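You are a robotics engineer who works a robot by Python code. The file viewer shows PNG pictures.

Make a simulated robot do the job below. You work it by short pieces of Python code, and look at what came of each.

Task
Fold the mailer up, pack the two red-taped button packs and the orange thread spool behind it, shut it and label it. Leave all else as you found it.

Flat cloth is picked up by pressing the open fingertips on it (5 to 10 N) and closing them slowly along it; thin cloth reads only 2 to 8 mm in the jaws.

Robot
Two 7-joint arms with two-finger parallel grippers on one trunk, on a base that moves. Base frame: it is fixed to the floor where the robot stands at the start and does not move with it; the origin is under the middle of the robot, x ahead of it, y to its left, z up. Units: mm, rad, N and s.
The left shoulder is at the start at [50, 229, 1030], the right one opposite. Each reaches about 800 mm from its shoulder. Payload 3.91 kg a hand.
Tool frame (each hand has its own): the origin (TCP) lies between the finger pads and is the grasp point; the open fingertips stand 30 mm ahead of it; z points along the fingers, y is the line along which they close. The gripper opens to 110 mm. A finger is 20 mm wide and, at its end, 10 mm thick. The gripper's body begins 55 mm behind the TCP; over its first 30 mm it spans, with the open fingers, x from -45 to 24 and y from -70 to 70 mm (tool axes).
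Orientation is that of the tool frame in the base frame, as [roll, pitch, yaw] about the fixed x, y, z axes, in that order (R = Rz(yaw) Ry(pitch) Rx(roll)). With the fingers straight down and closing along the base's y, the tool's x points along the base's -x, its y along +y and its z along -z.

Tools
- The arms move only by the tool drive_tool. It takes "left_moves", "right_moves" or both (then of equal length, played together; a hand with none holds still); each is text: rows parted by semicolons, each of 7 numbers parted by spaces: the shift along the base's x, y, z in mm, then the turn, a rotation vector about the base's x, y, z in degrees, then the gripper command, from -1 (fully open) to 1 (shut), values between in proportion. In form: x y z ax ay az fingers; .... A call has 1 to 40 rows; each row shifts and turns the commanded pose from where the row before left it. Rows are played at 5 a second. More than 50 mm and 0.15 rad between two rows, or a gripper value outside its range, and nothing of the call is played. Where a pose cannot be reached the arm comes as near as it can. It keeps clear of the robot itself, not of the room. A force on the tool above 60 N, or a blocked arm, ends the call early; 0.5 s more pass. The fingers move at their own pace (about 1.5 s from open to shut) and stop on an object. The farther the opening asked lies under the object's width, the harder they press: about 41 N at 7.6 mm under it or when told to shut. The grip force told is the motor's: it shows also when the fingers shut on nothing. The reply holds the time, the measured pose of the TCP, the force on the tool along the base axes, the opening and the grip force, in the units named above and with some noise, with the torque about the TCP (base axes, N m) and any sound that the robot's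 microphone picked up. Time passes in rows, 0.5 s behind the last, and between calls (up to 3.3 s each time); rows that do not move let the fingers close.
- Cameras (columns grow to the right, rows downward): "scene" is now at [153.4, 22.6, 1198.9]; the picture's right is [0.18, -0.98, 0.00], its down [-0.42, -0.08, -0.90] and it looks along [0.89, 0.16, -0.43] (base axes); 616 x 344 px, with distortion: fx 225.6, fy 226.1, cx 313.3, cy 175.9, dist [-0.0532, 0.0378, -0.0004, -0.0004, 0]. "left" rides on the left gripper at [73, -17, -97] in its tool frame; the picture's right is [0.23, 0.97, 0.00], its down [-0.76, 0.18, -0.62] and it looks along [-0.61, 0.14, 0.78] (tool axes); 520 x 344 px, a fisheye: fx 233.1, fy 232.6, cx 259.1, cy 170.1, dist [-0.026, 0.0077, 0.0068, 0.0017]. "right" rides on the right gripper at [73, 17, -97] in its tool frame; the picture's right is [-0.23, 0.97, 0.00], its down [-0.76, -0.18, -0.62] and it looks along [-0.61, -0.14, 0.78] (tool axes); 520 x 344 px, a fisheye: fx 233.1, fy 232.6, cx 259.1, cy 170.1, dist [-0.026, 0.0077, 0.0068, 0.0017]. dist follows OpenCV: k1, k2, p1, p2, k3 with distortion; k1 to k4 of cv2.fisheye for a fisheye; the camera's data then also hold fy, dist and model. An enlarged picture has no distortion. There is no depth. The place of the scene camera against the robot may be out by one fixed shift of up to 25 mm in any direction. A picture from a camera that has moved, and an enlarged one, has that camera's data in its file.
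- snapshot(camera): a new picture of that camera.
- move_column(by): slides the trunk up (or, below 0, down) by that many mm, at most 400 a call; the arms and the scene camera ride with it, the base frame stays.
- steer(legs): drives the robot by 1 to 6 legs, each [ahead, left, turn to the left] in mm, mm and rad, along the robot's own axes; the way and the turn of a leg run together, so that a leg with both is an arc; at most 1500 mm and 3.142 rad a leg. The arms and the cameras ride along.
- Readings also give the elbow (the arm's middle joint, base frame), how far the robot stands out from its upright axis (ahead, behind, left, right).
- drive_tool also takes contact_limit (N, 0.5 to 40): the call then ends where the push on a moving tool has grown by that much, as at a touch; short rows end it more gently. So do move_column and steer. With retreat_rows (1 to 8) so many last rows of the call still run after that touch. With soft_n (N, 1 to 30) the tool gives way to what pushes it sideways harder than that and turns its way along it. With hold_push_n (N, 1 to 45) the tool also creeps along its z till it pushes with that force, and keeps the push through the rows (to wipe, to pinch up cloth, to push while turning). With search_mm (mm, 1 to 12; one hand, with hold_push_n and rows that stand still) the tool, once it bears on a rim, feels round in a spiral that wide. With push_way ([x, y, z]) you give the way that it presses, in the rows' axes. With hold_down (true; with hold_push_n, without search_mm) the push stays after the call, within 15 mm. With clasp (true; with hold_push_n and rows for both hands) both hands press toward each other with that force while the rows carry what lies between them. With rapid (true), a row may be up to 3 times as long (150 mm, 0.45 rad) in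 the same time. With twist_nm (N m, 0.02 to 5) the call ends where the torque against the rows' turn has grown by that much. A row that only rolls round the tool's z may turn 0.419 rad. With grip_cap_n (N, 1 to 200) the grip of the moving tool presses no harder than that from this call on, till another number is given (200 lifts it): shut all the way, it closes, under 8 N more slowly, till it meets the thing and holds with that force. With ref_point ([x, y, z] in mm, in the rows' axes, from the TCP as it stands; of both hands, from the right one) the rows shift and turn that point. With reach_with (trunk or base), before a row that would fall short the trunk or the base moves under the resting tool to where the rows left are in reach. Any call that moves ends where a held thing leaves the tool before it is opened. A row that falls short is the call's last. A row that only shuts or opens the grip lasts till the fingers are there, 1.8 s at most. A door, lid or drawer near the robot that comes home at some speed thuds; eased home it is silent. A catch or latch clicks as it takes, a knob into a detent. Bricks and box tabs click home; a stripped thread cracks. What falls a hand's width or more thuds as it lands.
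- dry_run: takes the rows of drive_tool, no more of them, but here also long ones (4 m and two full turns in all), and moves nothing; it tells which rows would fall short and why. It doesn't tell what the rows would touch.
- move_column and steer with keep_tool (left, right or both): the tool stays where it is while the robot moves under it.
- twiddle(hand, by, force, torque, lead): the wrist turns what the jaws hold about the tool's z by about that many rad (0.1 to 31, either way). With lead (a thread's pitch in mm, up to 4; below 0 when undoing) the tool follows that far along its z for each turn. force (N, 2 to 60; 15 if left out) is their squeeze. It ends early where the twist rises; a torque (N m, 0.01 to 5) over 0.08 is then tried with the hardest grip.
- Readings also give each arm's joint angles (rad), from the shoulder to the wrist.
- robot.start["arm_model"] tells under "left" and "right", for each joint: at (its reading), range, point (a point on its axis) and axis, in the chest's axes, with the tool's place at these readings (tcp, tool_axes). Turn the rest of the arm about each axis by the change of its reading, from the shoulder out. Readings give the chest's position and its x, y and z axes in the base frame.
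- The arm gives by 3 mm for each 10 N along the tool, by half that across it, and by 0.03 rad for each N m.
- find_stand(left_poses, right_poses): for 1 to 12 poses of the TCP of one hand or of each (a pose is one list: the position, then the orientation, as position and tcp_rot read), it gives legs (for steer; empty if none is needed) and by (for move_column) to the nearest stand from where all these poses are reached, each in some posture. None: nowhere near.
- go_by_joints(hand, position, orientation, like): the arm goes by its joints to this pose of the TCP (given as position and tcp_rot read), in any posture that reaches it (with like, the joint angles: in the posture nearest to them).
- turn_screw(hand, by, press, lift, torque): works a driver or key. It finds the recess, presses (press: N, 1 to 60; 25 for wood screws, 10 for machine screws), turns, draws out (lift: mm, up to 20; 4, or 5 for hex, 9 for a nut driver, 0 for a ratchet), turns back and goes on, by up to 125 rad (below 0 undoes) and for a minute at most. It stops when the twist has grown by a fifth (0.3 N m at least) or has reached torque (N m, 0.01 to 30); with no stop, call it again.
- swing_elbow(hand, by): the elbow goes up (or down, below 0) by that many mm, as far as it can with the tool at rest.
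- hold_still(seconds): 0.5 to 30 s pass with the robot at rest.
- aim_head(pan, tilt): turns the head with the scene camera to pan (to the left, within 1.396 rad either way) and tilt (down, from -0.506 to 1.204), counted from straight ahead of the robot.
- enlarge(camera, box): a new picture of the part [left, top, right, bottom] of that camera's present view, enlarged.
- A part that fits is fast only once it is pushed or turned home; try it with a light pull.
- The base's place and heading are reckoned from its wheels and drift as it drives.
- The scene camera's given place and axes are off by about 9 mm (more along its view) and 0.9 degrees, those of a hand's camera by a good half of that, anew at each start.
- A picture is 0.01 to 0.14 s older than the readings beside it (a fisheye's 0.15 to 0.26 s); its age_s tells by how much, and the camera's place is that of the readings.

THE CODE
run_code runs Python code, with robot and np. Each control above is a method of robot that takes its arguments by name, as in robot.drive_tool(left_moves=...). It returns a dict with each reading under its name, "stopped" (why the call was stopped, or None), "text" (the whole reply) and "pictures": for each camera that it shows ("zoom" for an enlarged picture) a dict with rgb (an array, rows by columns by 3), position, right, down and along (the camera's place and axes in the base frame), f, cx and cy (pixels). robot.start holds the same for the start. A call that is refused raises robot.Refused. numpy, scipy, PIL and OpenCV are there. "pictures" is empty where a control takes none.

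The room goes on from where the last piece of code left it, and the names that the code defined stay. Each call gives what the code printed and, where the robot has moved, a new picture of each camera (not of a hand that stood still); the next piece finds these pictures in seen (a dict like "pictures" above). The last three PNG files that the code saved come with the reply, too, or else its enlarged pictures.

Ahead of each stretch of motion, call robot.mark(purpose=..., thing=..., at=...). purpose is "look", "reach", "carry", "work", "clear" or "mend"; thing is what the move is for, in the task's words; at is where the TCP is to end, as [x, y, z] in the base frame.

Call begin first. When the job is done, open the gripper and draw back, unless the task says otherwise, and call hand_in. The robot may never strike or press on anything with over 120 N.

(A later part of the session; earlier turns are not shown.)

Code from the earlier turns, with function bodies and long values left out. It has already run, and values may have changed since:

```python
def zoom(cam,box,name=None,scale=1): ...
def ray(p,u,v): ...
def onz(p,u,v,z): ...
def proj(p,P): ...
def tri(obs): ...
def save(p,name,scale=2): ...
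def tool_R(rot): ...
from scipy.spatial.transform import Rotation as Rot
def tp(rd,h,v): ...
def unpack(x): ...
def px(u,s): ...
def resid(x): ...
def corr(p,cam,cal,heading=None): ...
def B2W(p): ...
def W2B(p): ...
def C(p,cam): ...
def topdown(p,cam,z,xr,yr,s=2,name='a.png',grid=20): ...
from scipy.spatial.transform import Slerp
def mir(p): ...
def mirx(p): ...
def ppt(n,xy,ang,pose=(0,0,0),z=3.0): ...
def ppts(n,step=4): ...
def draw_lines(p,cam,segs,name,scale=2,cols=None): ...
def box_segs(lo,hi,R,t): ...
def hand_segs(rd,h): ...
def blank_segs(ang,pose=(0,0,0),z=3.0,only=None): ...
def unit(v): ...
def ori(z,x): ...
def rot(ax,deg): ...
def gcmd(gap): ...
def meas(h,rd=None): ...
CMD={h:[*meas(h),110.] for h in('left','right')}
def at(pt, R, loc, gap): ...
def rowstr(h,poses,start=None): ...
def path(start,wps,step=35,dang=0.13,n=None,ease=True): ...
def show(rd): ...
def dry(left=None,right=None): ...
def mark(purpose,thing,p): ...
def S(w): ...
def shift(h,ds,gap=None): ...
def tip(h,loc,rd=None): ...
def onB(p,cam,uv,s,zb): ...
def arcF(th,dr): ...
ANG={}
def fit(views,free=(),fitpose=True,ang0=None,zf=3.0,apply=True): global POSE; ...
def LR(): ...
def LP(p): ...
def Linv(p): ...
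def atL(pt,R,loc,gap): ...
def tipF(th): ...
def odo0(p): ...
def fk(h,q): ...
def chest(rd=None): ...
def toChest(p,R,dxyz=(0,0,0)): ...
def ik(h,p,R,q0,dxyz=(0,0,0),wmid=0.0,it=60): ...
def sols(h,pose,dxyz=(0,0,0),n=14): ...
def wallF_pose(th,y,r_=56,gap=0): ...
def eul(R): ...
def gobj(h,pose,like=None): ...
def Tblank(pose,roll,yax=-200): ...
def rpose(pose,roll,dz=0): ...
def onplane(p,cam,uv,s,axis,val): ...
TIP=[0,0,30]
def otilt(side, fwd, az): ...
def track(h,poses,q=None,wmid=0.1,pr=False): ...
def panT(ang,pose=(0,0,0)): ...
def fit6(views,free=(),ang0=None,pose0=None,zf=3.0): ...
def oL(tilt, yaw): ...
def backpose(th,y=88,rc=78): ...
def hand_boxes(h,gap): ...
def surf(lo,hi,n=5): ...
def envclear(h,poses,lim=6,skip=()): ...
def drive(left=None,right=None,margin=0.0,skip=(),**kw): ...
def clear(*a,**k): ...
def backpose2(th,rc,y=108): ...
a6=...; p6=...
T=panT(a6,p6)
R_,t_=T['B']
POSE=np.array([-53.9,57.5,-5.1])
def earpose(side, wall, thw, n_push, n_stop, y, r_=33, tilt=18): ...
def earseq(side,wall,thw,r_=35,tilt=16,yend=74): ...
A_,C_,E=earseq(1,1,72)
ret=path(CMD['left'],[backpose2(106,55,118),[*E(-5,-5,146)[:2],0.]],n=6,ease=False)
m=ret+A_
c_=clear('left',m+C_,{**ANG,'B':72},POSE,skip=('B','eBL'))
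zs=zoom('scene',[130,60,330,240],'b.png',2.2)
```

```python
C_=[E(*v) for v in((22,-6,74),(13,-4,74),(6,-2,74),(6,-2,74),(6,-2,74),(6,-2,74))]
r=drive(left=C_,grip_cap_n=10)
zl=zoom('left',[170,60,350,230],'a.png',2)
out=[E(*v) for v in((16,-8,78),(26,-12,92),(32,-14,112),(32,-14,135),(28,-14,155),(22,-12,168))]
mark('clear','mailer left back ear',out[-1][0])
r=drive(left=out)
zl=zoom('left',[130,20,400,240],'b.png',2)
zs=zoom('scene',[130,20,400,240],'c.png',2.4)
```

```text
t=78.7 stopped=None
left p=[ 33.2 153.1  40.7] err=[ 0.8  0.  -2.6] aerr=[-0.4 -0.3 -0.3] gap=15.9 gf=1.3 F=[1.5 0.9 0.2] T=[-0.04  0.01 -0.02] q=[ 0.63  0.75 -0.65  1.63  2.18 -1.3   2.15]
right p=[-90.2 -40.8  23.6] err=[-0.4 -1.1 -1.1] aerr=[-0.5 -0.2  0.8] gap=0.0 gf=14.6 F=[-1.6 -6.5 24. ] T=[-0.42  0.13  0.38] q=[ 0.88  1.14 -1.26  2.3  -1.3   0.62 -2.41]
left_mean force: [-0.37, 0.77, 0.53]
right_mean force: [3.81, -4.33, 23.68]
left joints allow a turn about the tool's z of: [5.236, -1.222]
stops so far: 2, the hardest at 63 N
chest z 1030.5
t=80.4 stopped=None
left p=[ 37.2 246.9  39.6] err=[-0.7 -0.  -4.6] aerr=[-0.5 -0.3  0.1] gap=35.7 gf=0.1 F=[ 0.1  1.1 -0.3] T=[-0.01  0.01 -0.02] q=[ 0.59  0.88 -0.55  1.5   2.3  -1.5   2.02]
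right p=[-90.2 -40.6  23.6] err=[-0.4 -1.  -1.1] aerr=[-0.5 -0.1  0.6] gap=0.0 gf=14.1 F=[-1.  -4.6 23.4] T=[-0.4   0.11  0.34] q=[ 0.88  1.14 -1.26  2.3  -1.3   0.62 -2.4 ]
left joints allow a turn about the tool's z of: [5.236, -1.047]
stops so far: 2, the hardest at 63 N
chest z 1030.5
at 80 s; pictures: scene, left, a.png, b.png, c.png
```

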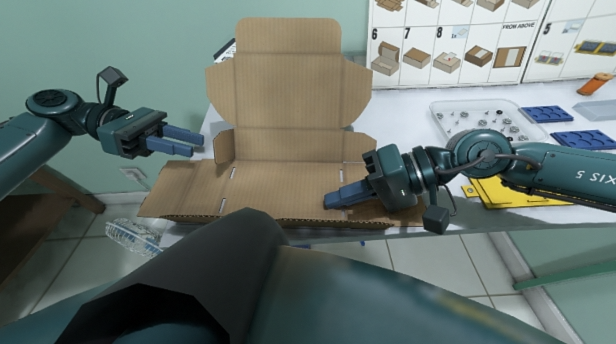

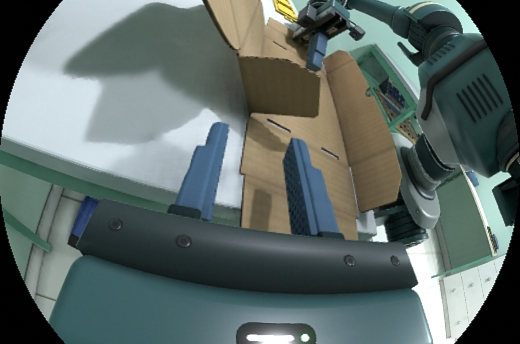

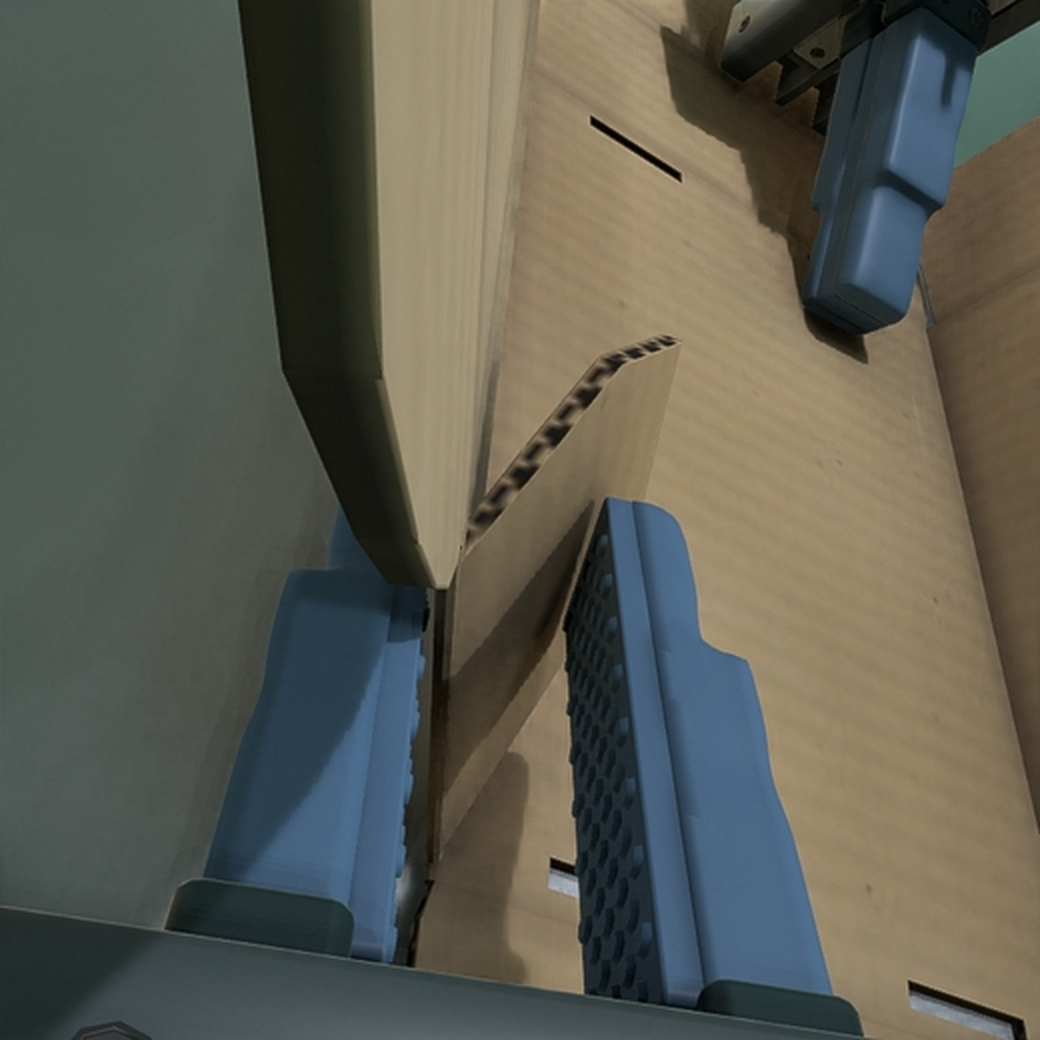

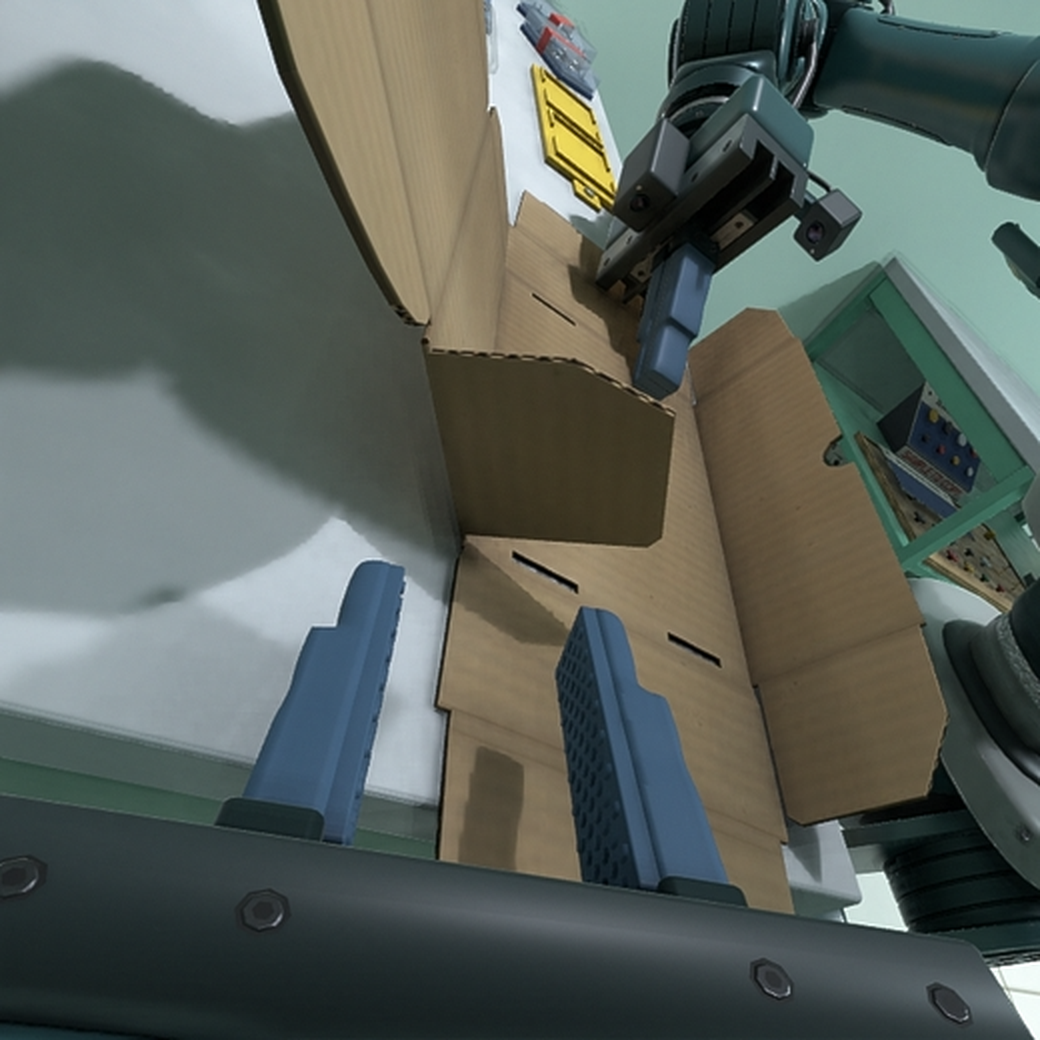

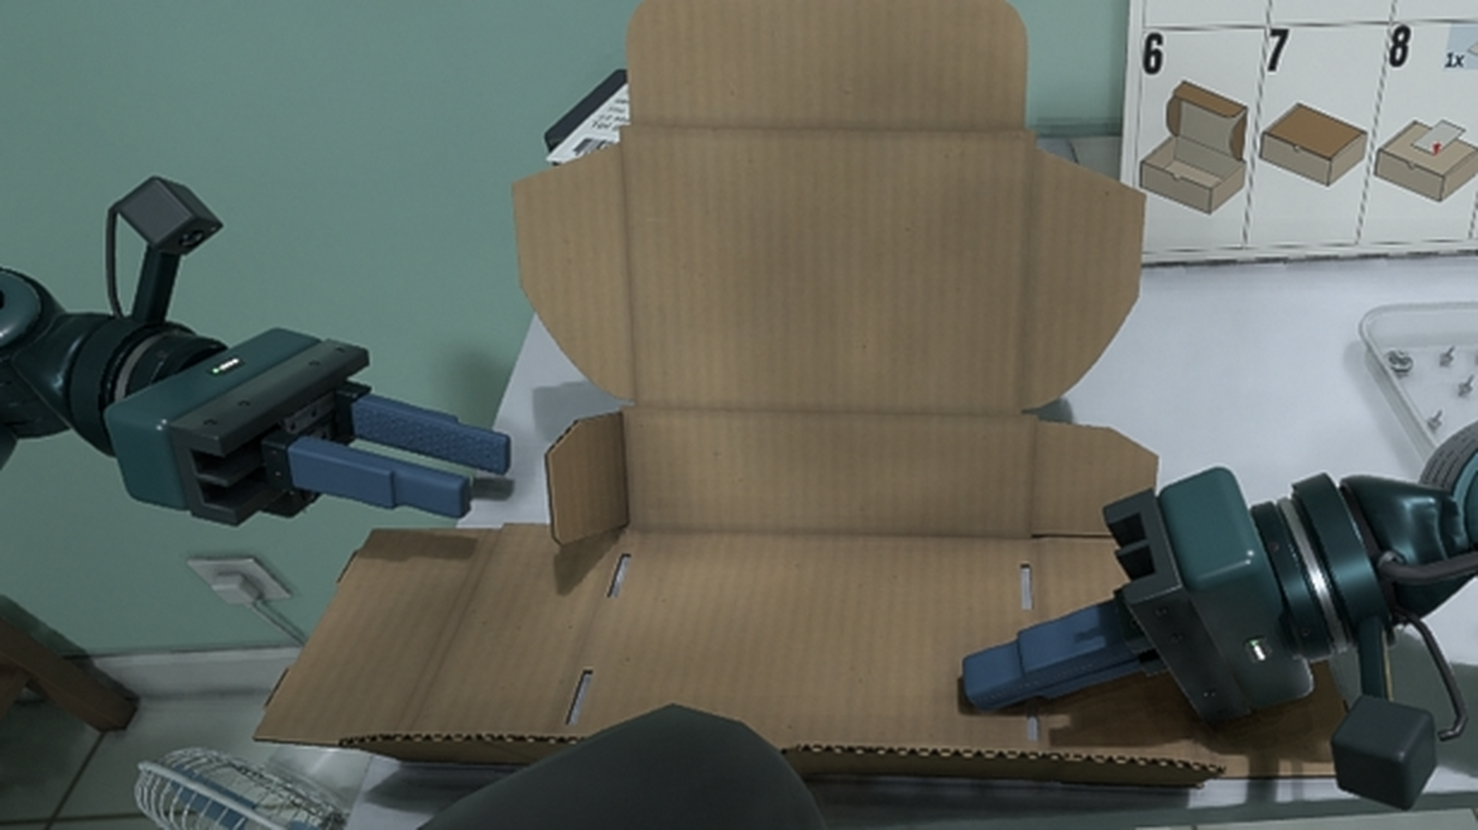

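```python
a,po=fit([(zs,'scene',2.4,dict(lidL=(620,126),lidR=(1036,132),dL2=(512,184),dL1=(519,287),dR2=(1146,197),dR1=(1140,295),eBL1=(547,455),eBL2=(577,419),eBL0=(555,540),eBR1=(1158,457),eBR2=(1111,428),iLb=(373,531),iLf=(254,740),sLB=(619,576),sLF=(579,697),sRB=(1026,587),eFL1=(340,743),eFR1=(1224,770))),
(zl,'left',2,dict(eBL1=(674,411),eBL2=(581,363),eBL0=(660,541),eFL1=(930,795),eFL2=(950,715),fwL=(922,627),sLB=(545,572),sLF=(694,650),oLb=(438,708)))],free=['F','B','lid','dL','dR','eBL','eBR','eFL'],ang0={'eBL':72},zf=1.5)
draw_lines(zl,'left',blank_segs(ANG,POSE),'b.png',2)
```

```text
pose [-55.49  58.74  -5.64] {'F': 71.3, 'B': 53.1, 'lid': -3.8, 'dL': -0.3, 'dR': 1.4, 'eBL': 80.2, 'eBR': 4.4, 'eFL': -1.4} res {'lidL': 0.6, 'lidR': 1.2, 'dL2': 0.7, 'dL1': 0.6, 'dR2': 2.3, 'dR1': 2.0, 'eBL1': 1.8, 'eBL2': 3.0, 'eBL0': 1.5, 'eBR1': 0.9, 'eBR2': 0.4, 'iLb': 0.9, 'iLf': 1.6, 'sLB': 1.8, 'sLF': 2.0, 'sRB': 0.9, 'eFL1': 2.4, 'eFR1': 2.2, 'eFL2': 2.0, 'fwL': 4.1, 'oLb': 3.5}
at 80 s; pictures: b.png
```

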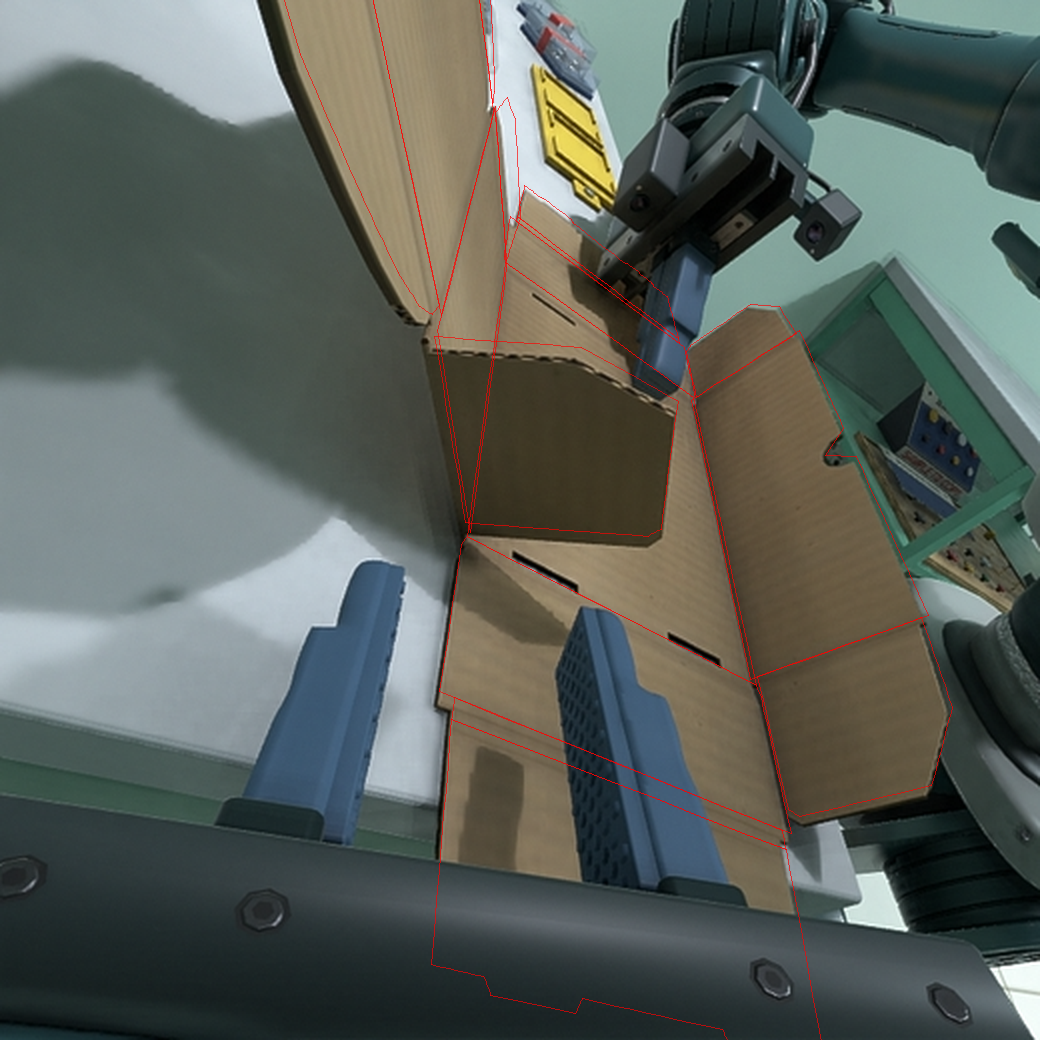

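```python
ANG.update(eBR=0.,dR=0.,dL=0.,eFL=0.)
pm,Rm_=meas('left'); CMD['left'][0]=CMD['left'][0]+[0,0,-3.0]
A_,C_,E=earseq(1,-1,74)
tr=path(CMD['left'],[atL([0,180,40],oL(16,0),TIP,15),E(-6,-12,180),E(-8,-16,160),E(-4,-12,148)],step=28)
C_=[E(*v) for v in((22,-6,74),(13,-4,74),(6,-2,74),(6,-2,74),(6,-2,74),(6,-2,74))]
out=[E(*v) for v in((16,-8,78),(26,-12,92),(32,-14,112),(32,-14,135),(28,-14,152))]
c_=clear('left',tr,ANG,POSE); print(len(tr),c_,envclear('left',tr+A_+C_+out))
print(clear('left',A_+C_+out,ANG,POSE,skip=('F','eFL')))
rd=dry(left=tr+A_+C_+out)
```

```text
9 [(-1.5, ('f-', 'eFL'), 7), (0.3, ('f-u', 'eFL'), 8)] []
[]
every row is in reach
at 80 s; pictures: scene
```

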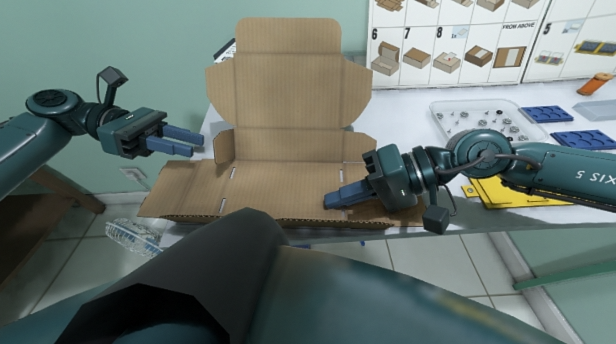

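```python
tr=path(CMD['left'],[atL([0,181,40],oL(16,0),TIP,15),E(-16,-16,182),E(-24,-24,168),E(-20,-20,150)],step=28,ease=False)+[E(-9,-13,147)]
c_=clear('left',tr[:-1],ANG,POSE); print(len(tr),c_)
assert min([x[0] for x in c_]+[9])>2
mark('work','mailer left front ear',C_[-1][0])
r=drive(left=tr+A_+C_)
zl=zoom('left',[170,60,350,230],'a.png',2)
mark('clear','mailer left front ear',out[-1][0])
r=drive(left=out)
zl=zoom('left',[100,10,400,240],'b.png',2)
zs=zoom('scene',[130,20,400,240],'c.png',2.4)
```

```text
9 [(3.2, ('f-u', 'eFL'), 7), (6.2, ('f-', 'eFL'), 7)]
t=86.3 stopped=None
left p=[-122.2  169.5   43.6] err=[-1.2  1.  -0. ] aerr=[ 0.  -0.3 -0.3] gap=10.9 gf=0.6 F=[-0.3  0.5 -0.3] T=[ 0.03 -0.01  0.07] q=[-0.12  1.16 -0.24  2.3   2.23 -0.88  1.53]
right p=[-89.2 -38.5  24.8] err=[0.6 1.2 0.1] aerr=[-0.5 -0.1  0.3] gap=0.0 gf=14.1 F=[-1.2 -3.9 23. ] T=[-0.42  0.13  0.12] q=[ 0.88  1.14 -1.26  2.3  -1.31  0.61 -2.39]
left_mean force: [0.14, 0.33, 0.52]
right_mean force: [2.64, -2.98, 23.32]
left joints allow a turn about the tool's z of: [4.887, -1.745]
stops so far: 2, the hardest at 63 N
chest z 1029.3
t=87.7 stopped=None
left p=[-108.3  246.7   45.7] err=[0.3 1.  0.7] aerr=[-0.2 -0.2 -0.2] gap=42.7 gf=0.0 F=[-0.1  0.3 -0.6] T=[-0.02  0.02 -0.01] q=[-0.42  1.24  0.11  2.13  2.46 -1.09  1.3 ]
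right p=[-89.2 -38.5  24.8] err=[0.6 1.2 0.1] aerr=[-0.4 -0.1  0.3] gap=0.0 gf=13.8 F=[-2.  -3.2 24.4] T=[-0.38  0.11  0.12] q=[ 0.88  1.14 -1.26  2.3  -1.31  0.61 -2.4 ]
left joints allow a turn about the tool's z of: [4.887, -1.92]
stops so far: 2, the hardest at 63 N
chest z 1032.6
at 88 s; pictures: scene, left, a.png, b.png, c.png
```

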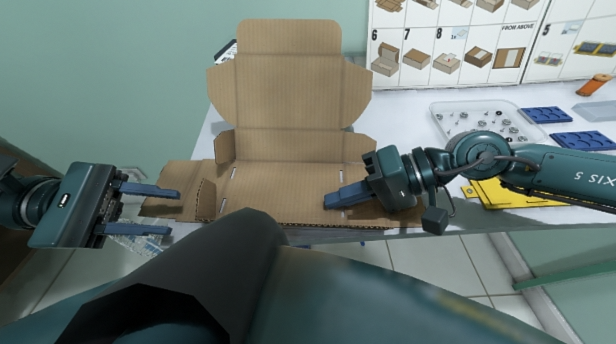

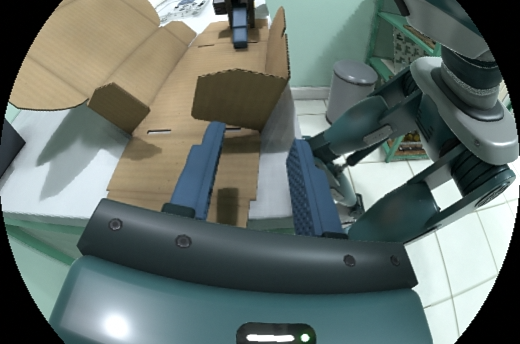

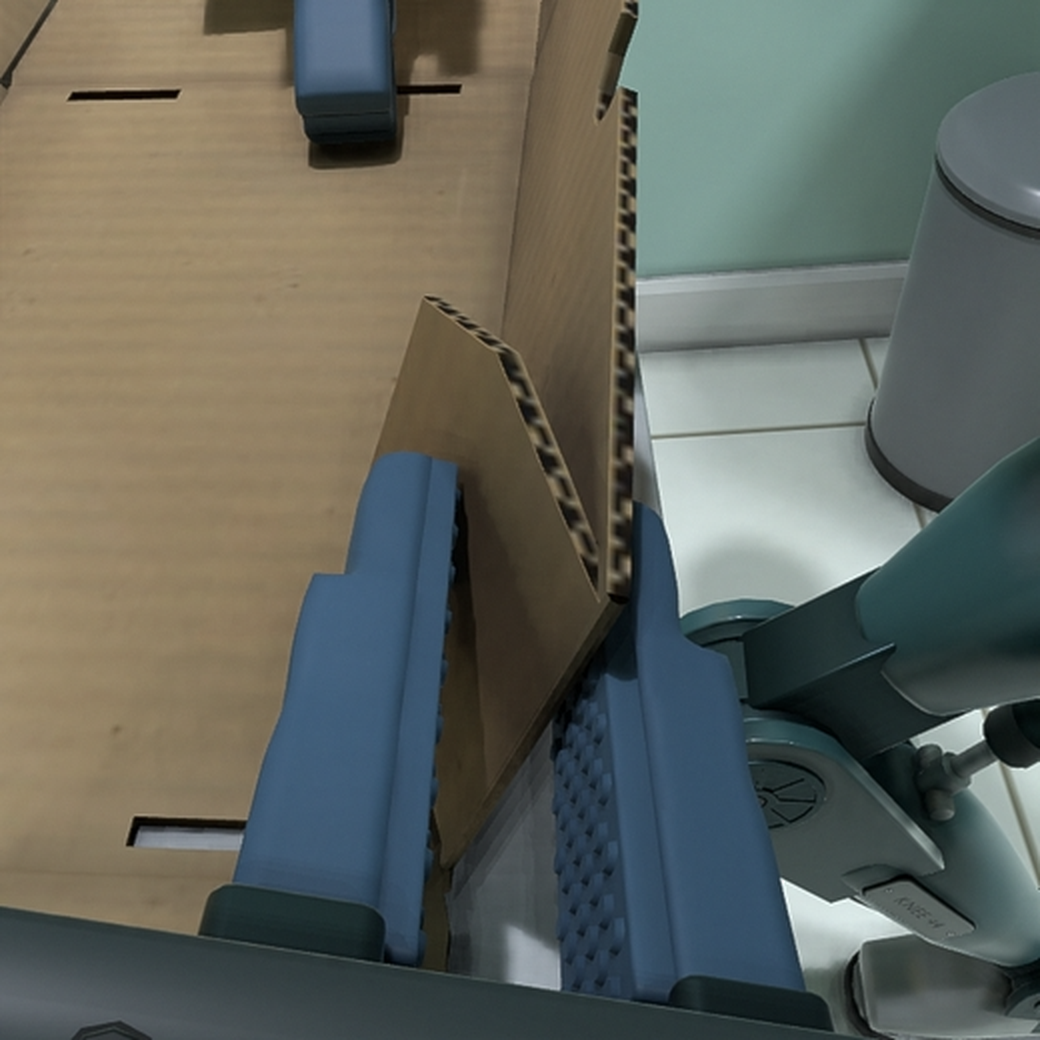

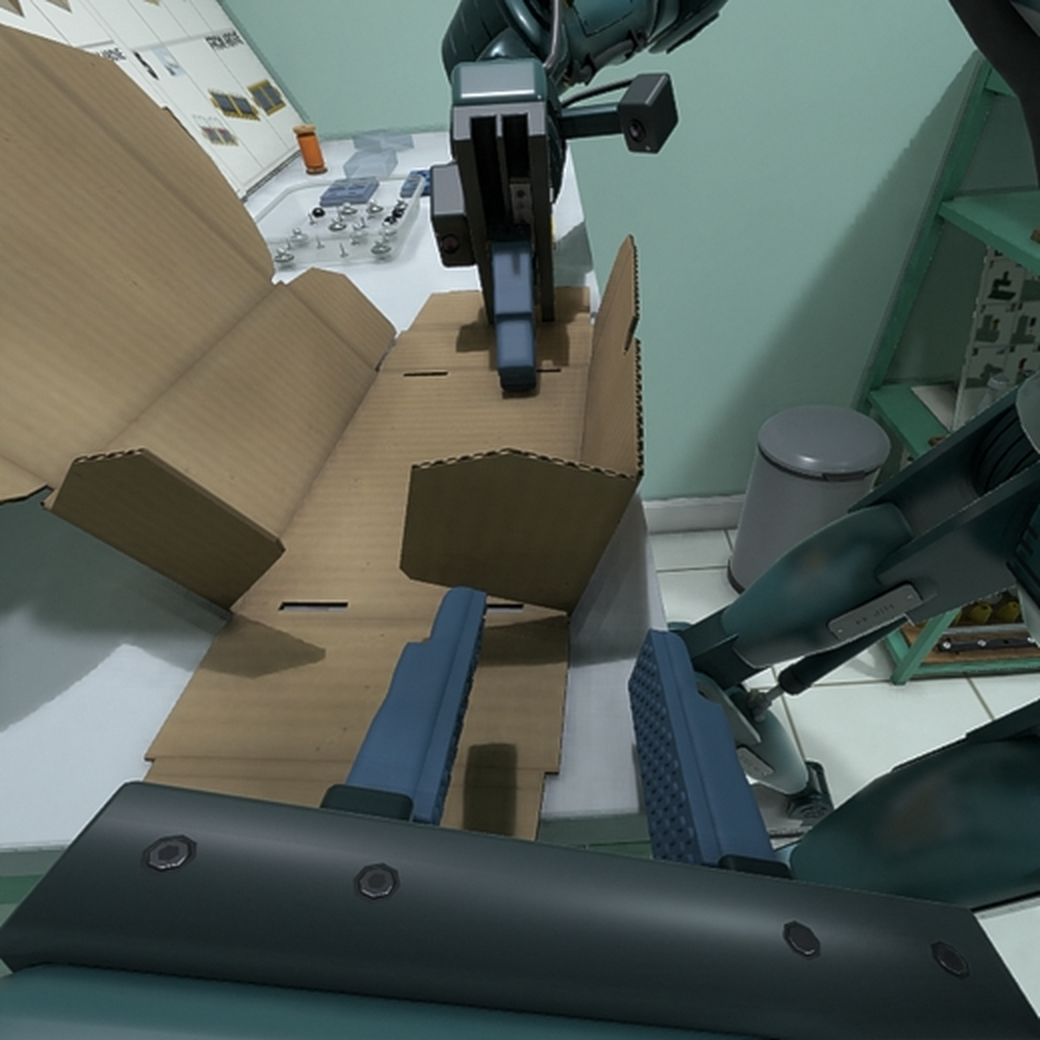

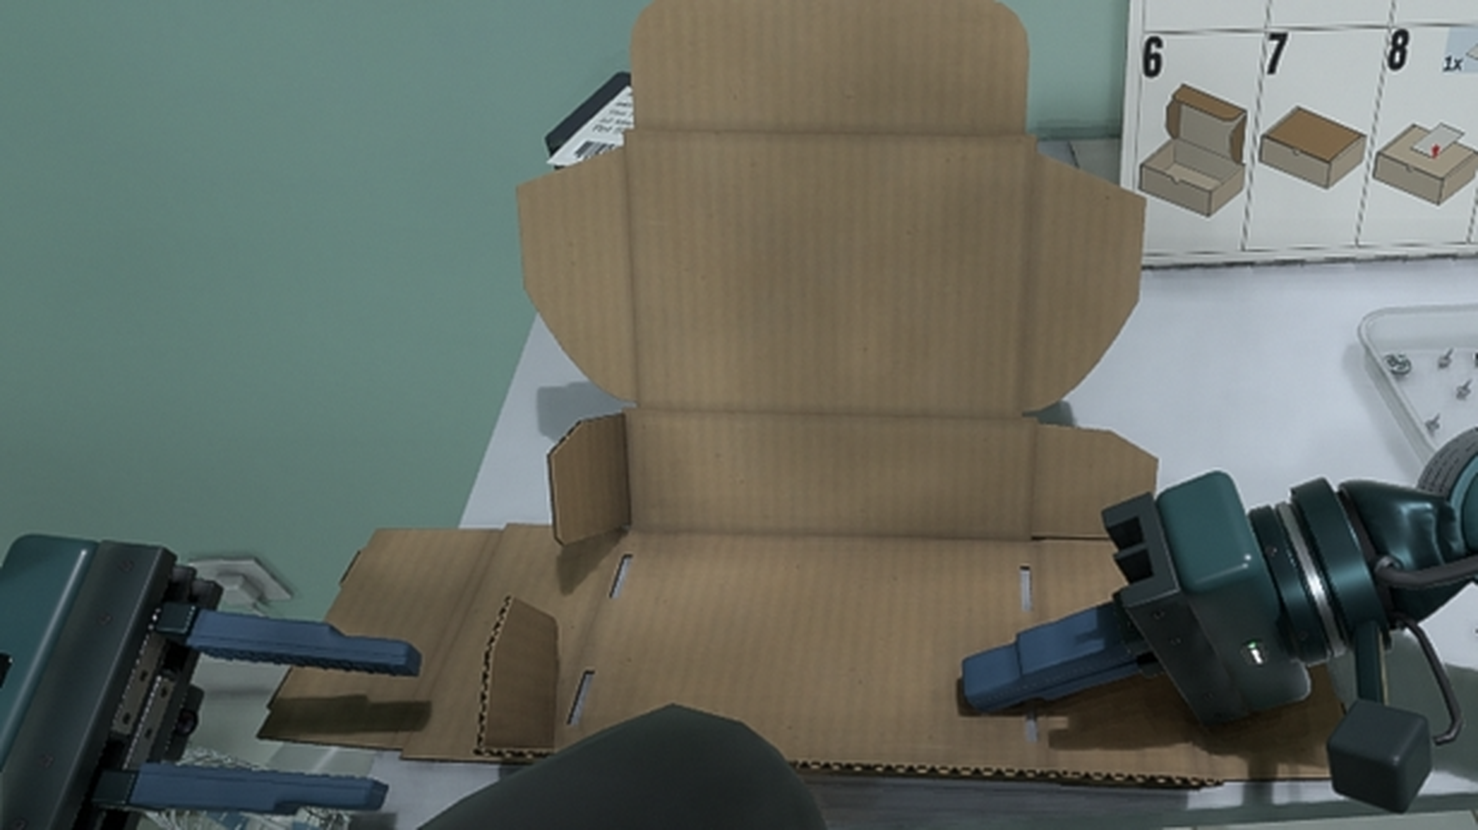

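```python
a,po=fit([(zs,'scene',2.4,dict(lidL=(625,129),lidR=(1037,136),dL2=(516,187),dL1=(523,289),dR2=(1146,199),dR1=(1140,297),eBL1=(549,455),eBL2=(580,420),eBL0=(558,540),eBR1=(1158,459),eBR2=(1111,430),iLb=(377,530),iLf=(257,737),oLf=(400,757),sLB=(620,576),sLF=(580,698),sRB=(1025,589),eFR1=(1222,784),eFL1=(510,598),fwL=(478,750)))],free=['F','B','lid','eBL','eFL'],ang0={'eFL':85,'F':66},zf=1.5)
CMD['right'][:2]=meas('right')
RLp=oL(50,0)
hL=atL([0,160,9],RLp,[-10,0,30],70)
mL=path(CMD['left'],[atL([-10,165,32],oL(35,0),[-10,0,30],70),hL],step=22)
print('L',clear('left',mL,ANG,POSE),envclear('left',mL))
def mirR(tilt): return ori([0,np.cos(np.radians(tilt)),-np.sin(np.radians(tilt))],[0,0,1])
def earseq(side,wall,thw,r_=35,tilt=16,yend=74,ns=-10):
    E=lambda a,b,y:earpose(side,wall,thw,a,b,y,r_,tilt)
    A=[E(*v) for v in((2,-8,147),(13,-9,145),(23,ns,140),(31,ns,132),(36,ns,121),(38,ns,108),(37,ns,95),(35,-10,83),(32,-9,yend+1),(30,-8,yend))]
    Cc=[E(*v) for v in((22,-6,yend),(13,-4,yend),(6,-2,yend),(6,-2,yend),(6,-2,yend),(6,-2,yend))]
    out=[E(*v) for v in((16,-8,78),(26,-12,92),(32,-16,112),(32,-16,135),(28,-16,155))]
    return A,Cc,out,E
Ab,Cb,Ob,Eb=earseq(-1,1,68,ns=-12); Af,Cf,Of,Ef=earseq(-1,-1,72,ns=-11)
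Rmid=Slerp([0,1],Rot.from_matrix([LR().T@CMD['right'][1],mirR(24)]))
t1=path(CMD['right'],[atL([-20,-110,38],Rmid(0.15).as_matrix(),TIP,0),atL([20,-170,52],Rmid(0.7).as_matrix(),TIP,0),Eb(-5,-5,190),Eb(-33,-33,174),Eb(-28,-28,151)],step=30,ease=False)+[Eb(-17,-17,147),Eb(-7,-10,147)]
print('t1',len(t1),clear('right',t1[:-2],ANG,POSE),envclear('right',t1+Ab+Cb+Ob))
print(clear('right',Ab+Cb+Ob,{**ANG,'B':68,'lid':-3},POSE,skip=('B','eBR')))
t2=path(Ob[-1],[atL([0,-181,40],mirR(16),TIP,15),Ef(-16,-16,182),Ef(-27,-27,168),Ef(-23,-23,150)],step=28,ease=False)+[Ef(-10,-13,147)]
print('t2',len(t2),clear('right',t2[:-1],{**ANG,'eBR':80},POSE))
dry(right=t1+Ab); dry(right=[t1[len(t1)//2],t1[-1],Ab[-1],Ob[-1]]+t2+Af+Of); dry(left=mL)
```

```text
pose [-54.66  57.78  -5.77] {'F': 67.9, 'B': 51.8, 'lid': -1.5, 'eBL': 80.2, 'eFL': 84.7} res {'lidL': 0.8, 'lidR': 0.4, 'dL2': 1.1, 'dL1': 1.1, 'dR2': 1.2, 'dR1': 2.4, 'eBL1': 1.3, 'eBL2': 0.5, 'eBL0': 1.7, 'eBR1': 1.3, 'eBR2': 0.6, 'iLb': 0.2, 'iLf': 0.3, 'oLf': 0.4, 'sLB': 0.6, 'sLF': 0.4, 'sRB': 0.5, 'eFR1': 0.4, 'eFL1': 0.5, 'fwL': 1.6}
L [(6.0, ('f+', 'oL'), 6), (6.0, ('f-', 'oL'), 6)] []
t1 20 [(2.6, ('f-', 'eBR'), 17), (3.7, ('f-u', 'eBR'), 17)] [(-13.5, ('wrist', 'tray'), 16), (-7.9, ('conn', 'bench'), 16), (-0.8, ('conn', 'tray'), 16), (2.0, ('body', 'tray'), 15), (3.5, ('wrist', 'bench'), 16), (4.5, ('rail', 'bench'), 16)]
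[(7.4, ('cam', 'dR'), 15)]
t2 9 [(3.6, ('f+u', 'eFR'), 7), (6.8, ('f+', 'eFR'), 7)]
every row is in reach
every row is in reach
every row is in reach
at 88 s; pictures: scene
```

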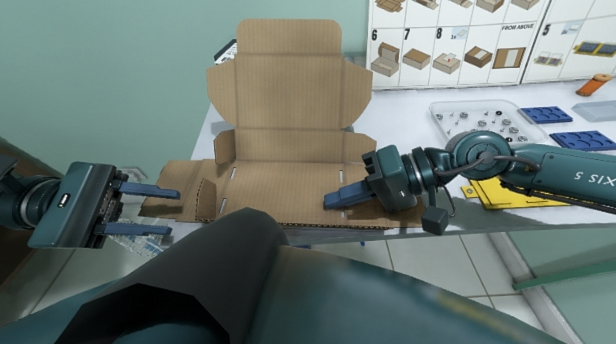

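```python
def earpose(side,wall,thw,n_push,n_stop,y,r_=33,tilt=18):
    t=np.radians(thw); d=np.array([wall*np.cos(t),0,np.sin(t)]); nin=np.array([-wall*np.sin(t),0,np.cos(t)])
    nm=(n_push+n_stop)/2
    if nm<0: r_=r_-nm/np.tan(t)
    pt=np.array([66*wall,side*y,1.5])+r_*d+nin*nm
    a=np.radians(np.interp(y,[90,140],[tilt,tilt+(9 if wall==1 else 3)])); z=np.array([0,-side,0])*np.cos(a)-d*np.sin(a)
    return atL(pt,ori(z,d),TIP,max(0,n_push-n_stop))
Ab,Cb,Ob,Eb=earseq(-1,1,68,ns=-12); Af,Cf,Of,Ef=earseq(-1,-1,72,ns=-11)
t1=path(CMD['right'],[atL([-20,-110,38],Rmid(0.15).as_matrix(),TIP,0),atL([20,-170,52],Rmid(0.7).as_matrix(),TIP,0),Eb(-8,-8,190),Eb(-36,-36,176),Eb(-32,-32,151)],step=30,ease=False)+[Eb(-19,-19,147),Eb(-7,-10,147)]
print('t1',len(t1),clear('right',t1[:-2],ANG,POSE),envclear('right',t1+Ab+Cb+Ob,lim=10))
print(clear('right',Ab+Cb+Ob,{**ANG,'B':68,'lid':-3},POSE,skip=('B','eBR')))
t2=path(Ob[-1],[atL([0,-181,40],mirR(20),TIP,15),Ef(-16,-16,182),Ef(-27,-27,168),Ef(-23,-23,150)],step=28,ease=False)+[Ef(-10,-13,147)]
print('t2',len(t2),clear('right',t2[:-1],{**ANG,'eBR':80},POSE),envclear('right',[Ob[-1]]*0+t1+Ab+Ob+t2+Af+Cf+Of,lim=6))
tr_=track('right',t1+Ab); print([x[2].round() for x in tr_[::4]])
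dry(right=t1+Ab+Cb)
```

```text
t1 20 [(5.1, ('f-', 'eBR'), 17)] [(4.6, ('conn', 'bench'), 35), (8.8, ('wrist', 'tray'), 15), (8.9, ('conn', 'tray'), 15), (9.7, ('f-', 'bench'), 0)]
[(7.4, ('cam', 'dR'), 15)]
t2 9 [(5.4, ('f+u', 'eFR'), 7), (6.7, ('f+', 'eFR'), 7)] [(5.3, ('conn', 'bench'), 30)]
[array([ 151., -512.,  -78.]), array([ 115., -528.,  -54.]), array([ 106., -531.,  -46.]), array([ 128., -523.,  -63.]), array([ 189., -491.,  -91.]), array([ 179., -496.,  -91.]), array([ 177., -495.,  -99.]), array([ 192., -477., -122.])]
every row is in reach
at 88 s; pictures: scene
```

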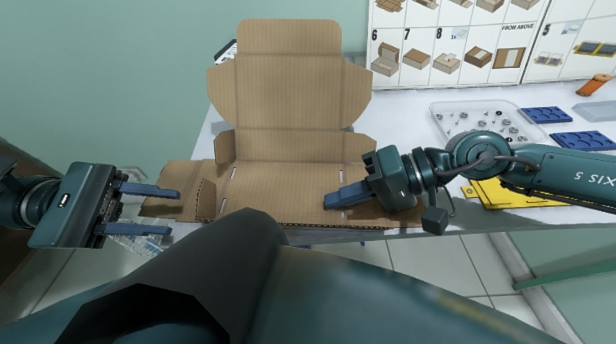

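```python
mark('reach','mailer',hL[0])
r=drive(left=mL,quiet=True,grip_cap_n=200)
r=drive(left=[CMD['left']]*2,hold_push_n=14,push_way=[0,0,-1],hold_down=True,quiet=True); print(r['stopped'],r['left_ft_force'],Linv(tip('left',[-10,0,30])))
CMD['right'][0]=meas('right')[0]+[0,1,-4]
mark('reach','mailer right back ear',t1[-3][0])
r=drive(right=t1[:-2])
zr=zoom('right',[130,20,400,240],'a.png',2)
draw_lines(zr,'right',blank_segs(ANG,POSE),'a.png',2)
```

```text
None [-0.4, 1.6, 9.8] [ -0.49781979 161.35303119   2.39517079]
t=94.5 stopped=None
left p=[-37.7 230.1  31.4] err=[ 0.1 -0.1 -0.3] aerr=[-0.2  0.1  0.1] gap=69.9 gf=0.1 F=[-1.7  1.2 13.2] T=[-0.08  0.14  0.01] q=[ 0.58  1.1  -0.58  2.07  1.82 -1.37  2.2 ]
right p=[  45.4 -133.8   40.4] err=[ 0.2 -2.4 -5.3] aerr=[ 0.1  0.2 -0.2] gap=0.0 gf=14.8 F=[ 0.5 -0.6 -0.2] T=[ 0.01 -0.05 -0.02] q=[ 1.06  1.06 -1.26  1.67 -0.66  1.05 -1.04]
right joints allow a turn about the tool's z of: [4.712, -2.094]
stops so far: 2, the hardest at 63 N
chest z 1029.8
at 94 s; pictures: scene, right, left, a.png
```

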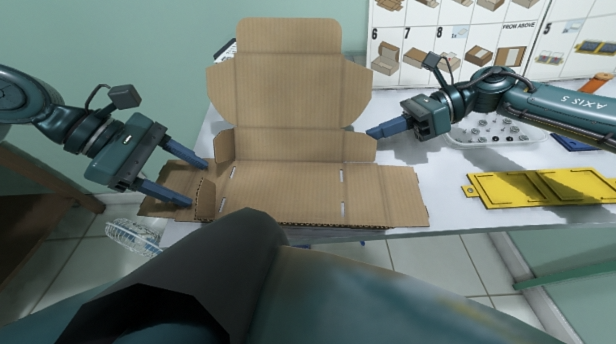

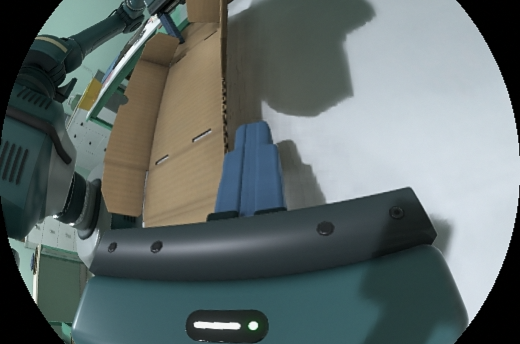

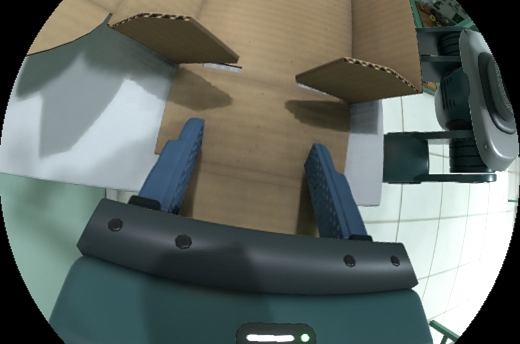

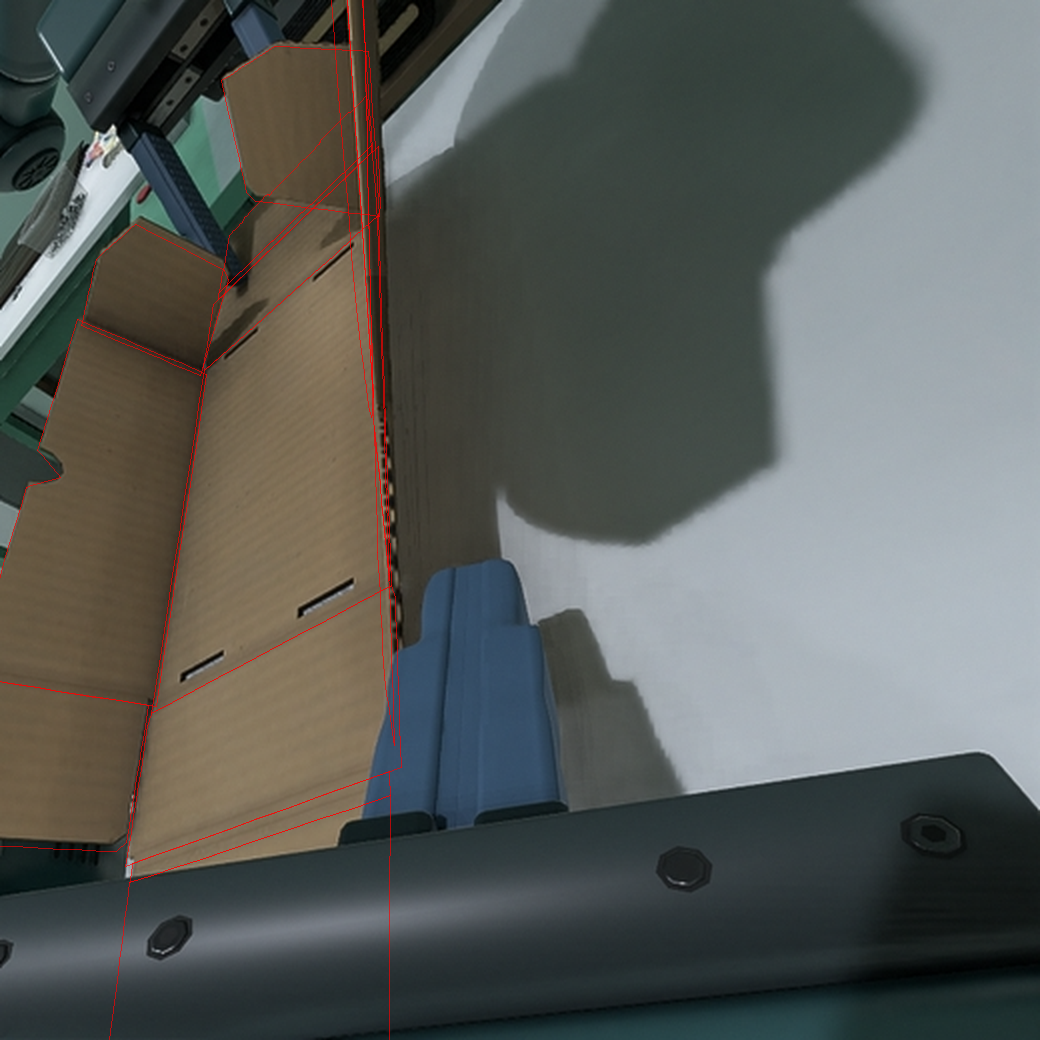

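```python
CMD['right'][0]=meas('right')[0]
mark('work','mailer right back ear',Cb[-1][0])
r=drive(right=t1[-2:]+Ab+Cb,grip_cap_n=10)
zr=zoom('right',[170,50,350,220],'a.png',2)
mark('reach','mailer right front ear',t2[-2][0])
r=drive(right=Ob+t2[:-1])
zr=zoom('right',[130,10,430,240],'b.png',2)
draw_lines(zr,'right',blank_segs({**ANG,'eBR':80},POSE),'b.png',2)
```

```text
t=98.6 stopped=None
left p=[-37.8 229.7  31.4] err=[-0.  -0.5 -0.3] aerr=[-0.3  0.1 -0.4] gap=69.6 gf=0.4 F=[-0.8 -0.4 14.4] T=[-0.13  0.15 -0.13] q=[ 0.59  1.1  -0.58  2.07  1.83 -1.38  2.2 ]
right p=[ 13.3 -51.9  42.2] err=[-1.7  0.8 -0.2] aerr=[-0.3  0.3  0. ] gap=16.2 gf=1.0 F=[ 1.   1.  -0.5] T=[0.01 0.06 0.06] q=[ 0.98  1.   -1.28  1.87 -0.63  0.73 -1.04]
left_mean force: [-0.15, -0.63, 13.71]
right_mean force: [0.11, -0.11, 0.11]
right joints allow a turn about the tool's z of: [5.061, -2.269]
stops so far: 2, the hardest at 63 N
chest z 1029.4
t=101.5 stopped=None
left p=[-37.8 229.7  31.4] err=[-0.  -0.5 -0.3] aerr=[-0.3  0.1 -0.3] gap=69.6 gf=0.1 F=[-0.8  0.4 14. ] T=[-0.13  0.18 -0.15] q=[ 0.59  1.1  -0.58  2.07  1.83 -1.38  2.2 ]
right p=[-171.5 -137.7   42.4] err=[  4.6 -28.5  -1.7] aerr=[ 0.2  1.6 -0.5] gap=18.5 gf=0.0 F=[-0.2  0.5 -0.2] T=[-0.01 -0.03 -0.02] q=[ 0.7   1.77 -1.44  2.51 -0.17  0.47 -2.44]
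right hand out of reach, approached as far as the arm can: row 12 (row 12: joint 4 at its end (1 is at the shoulder); short by 9.0 mm and 0.017 rad)
right joints allow a turn about the tool's z of: [6.283, -0.698]
stops so far: 2, the hardest at 63 N
chest z 1029.4
at 102 s; pictures: scene, right, a.png, b.png
```

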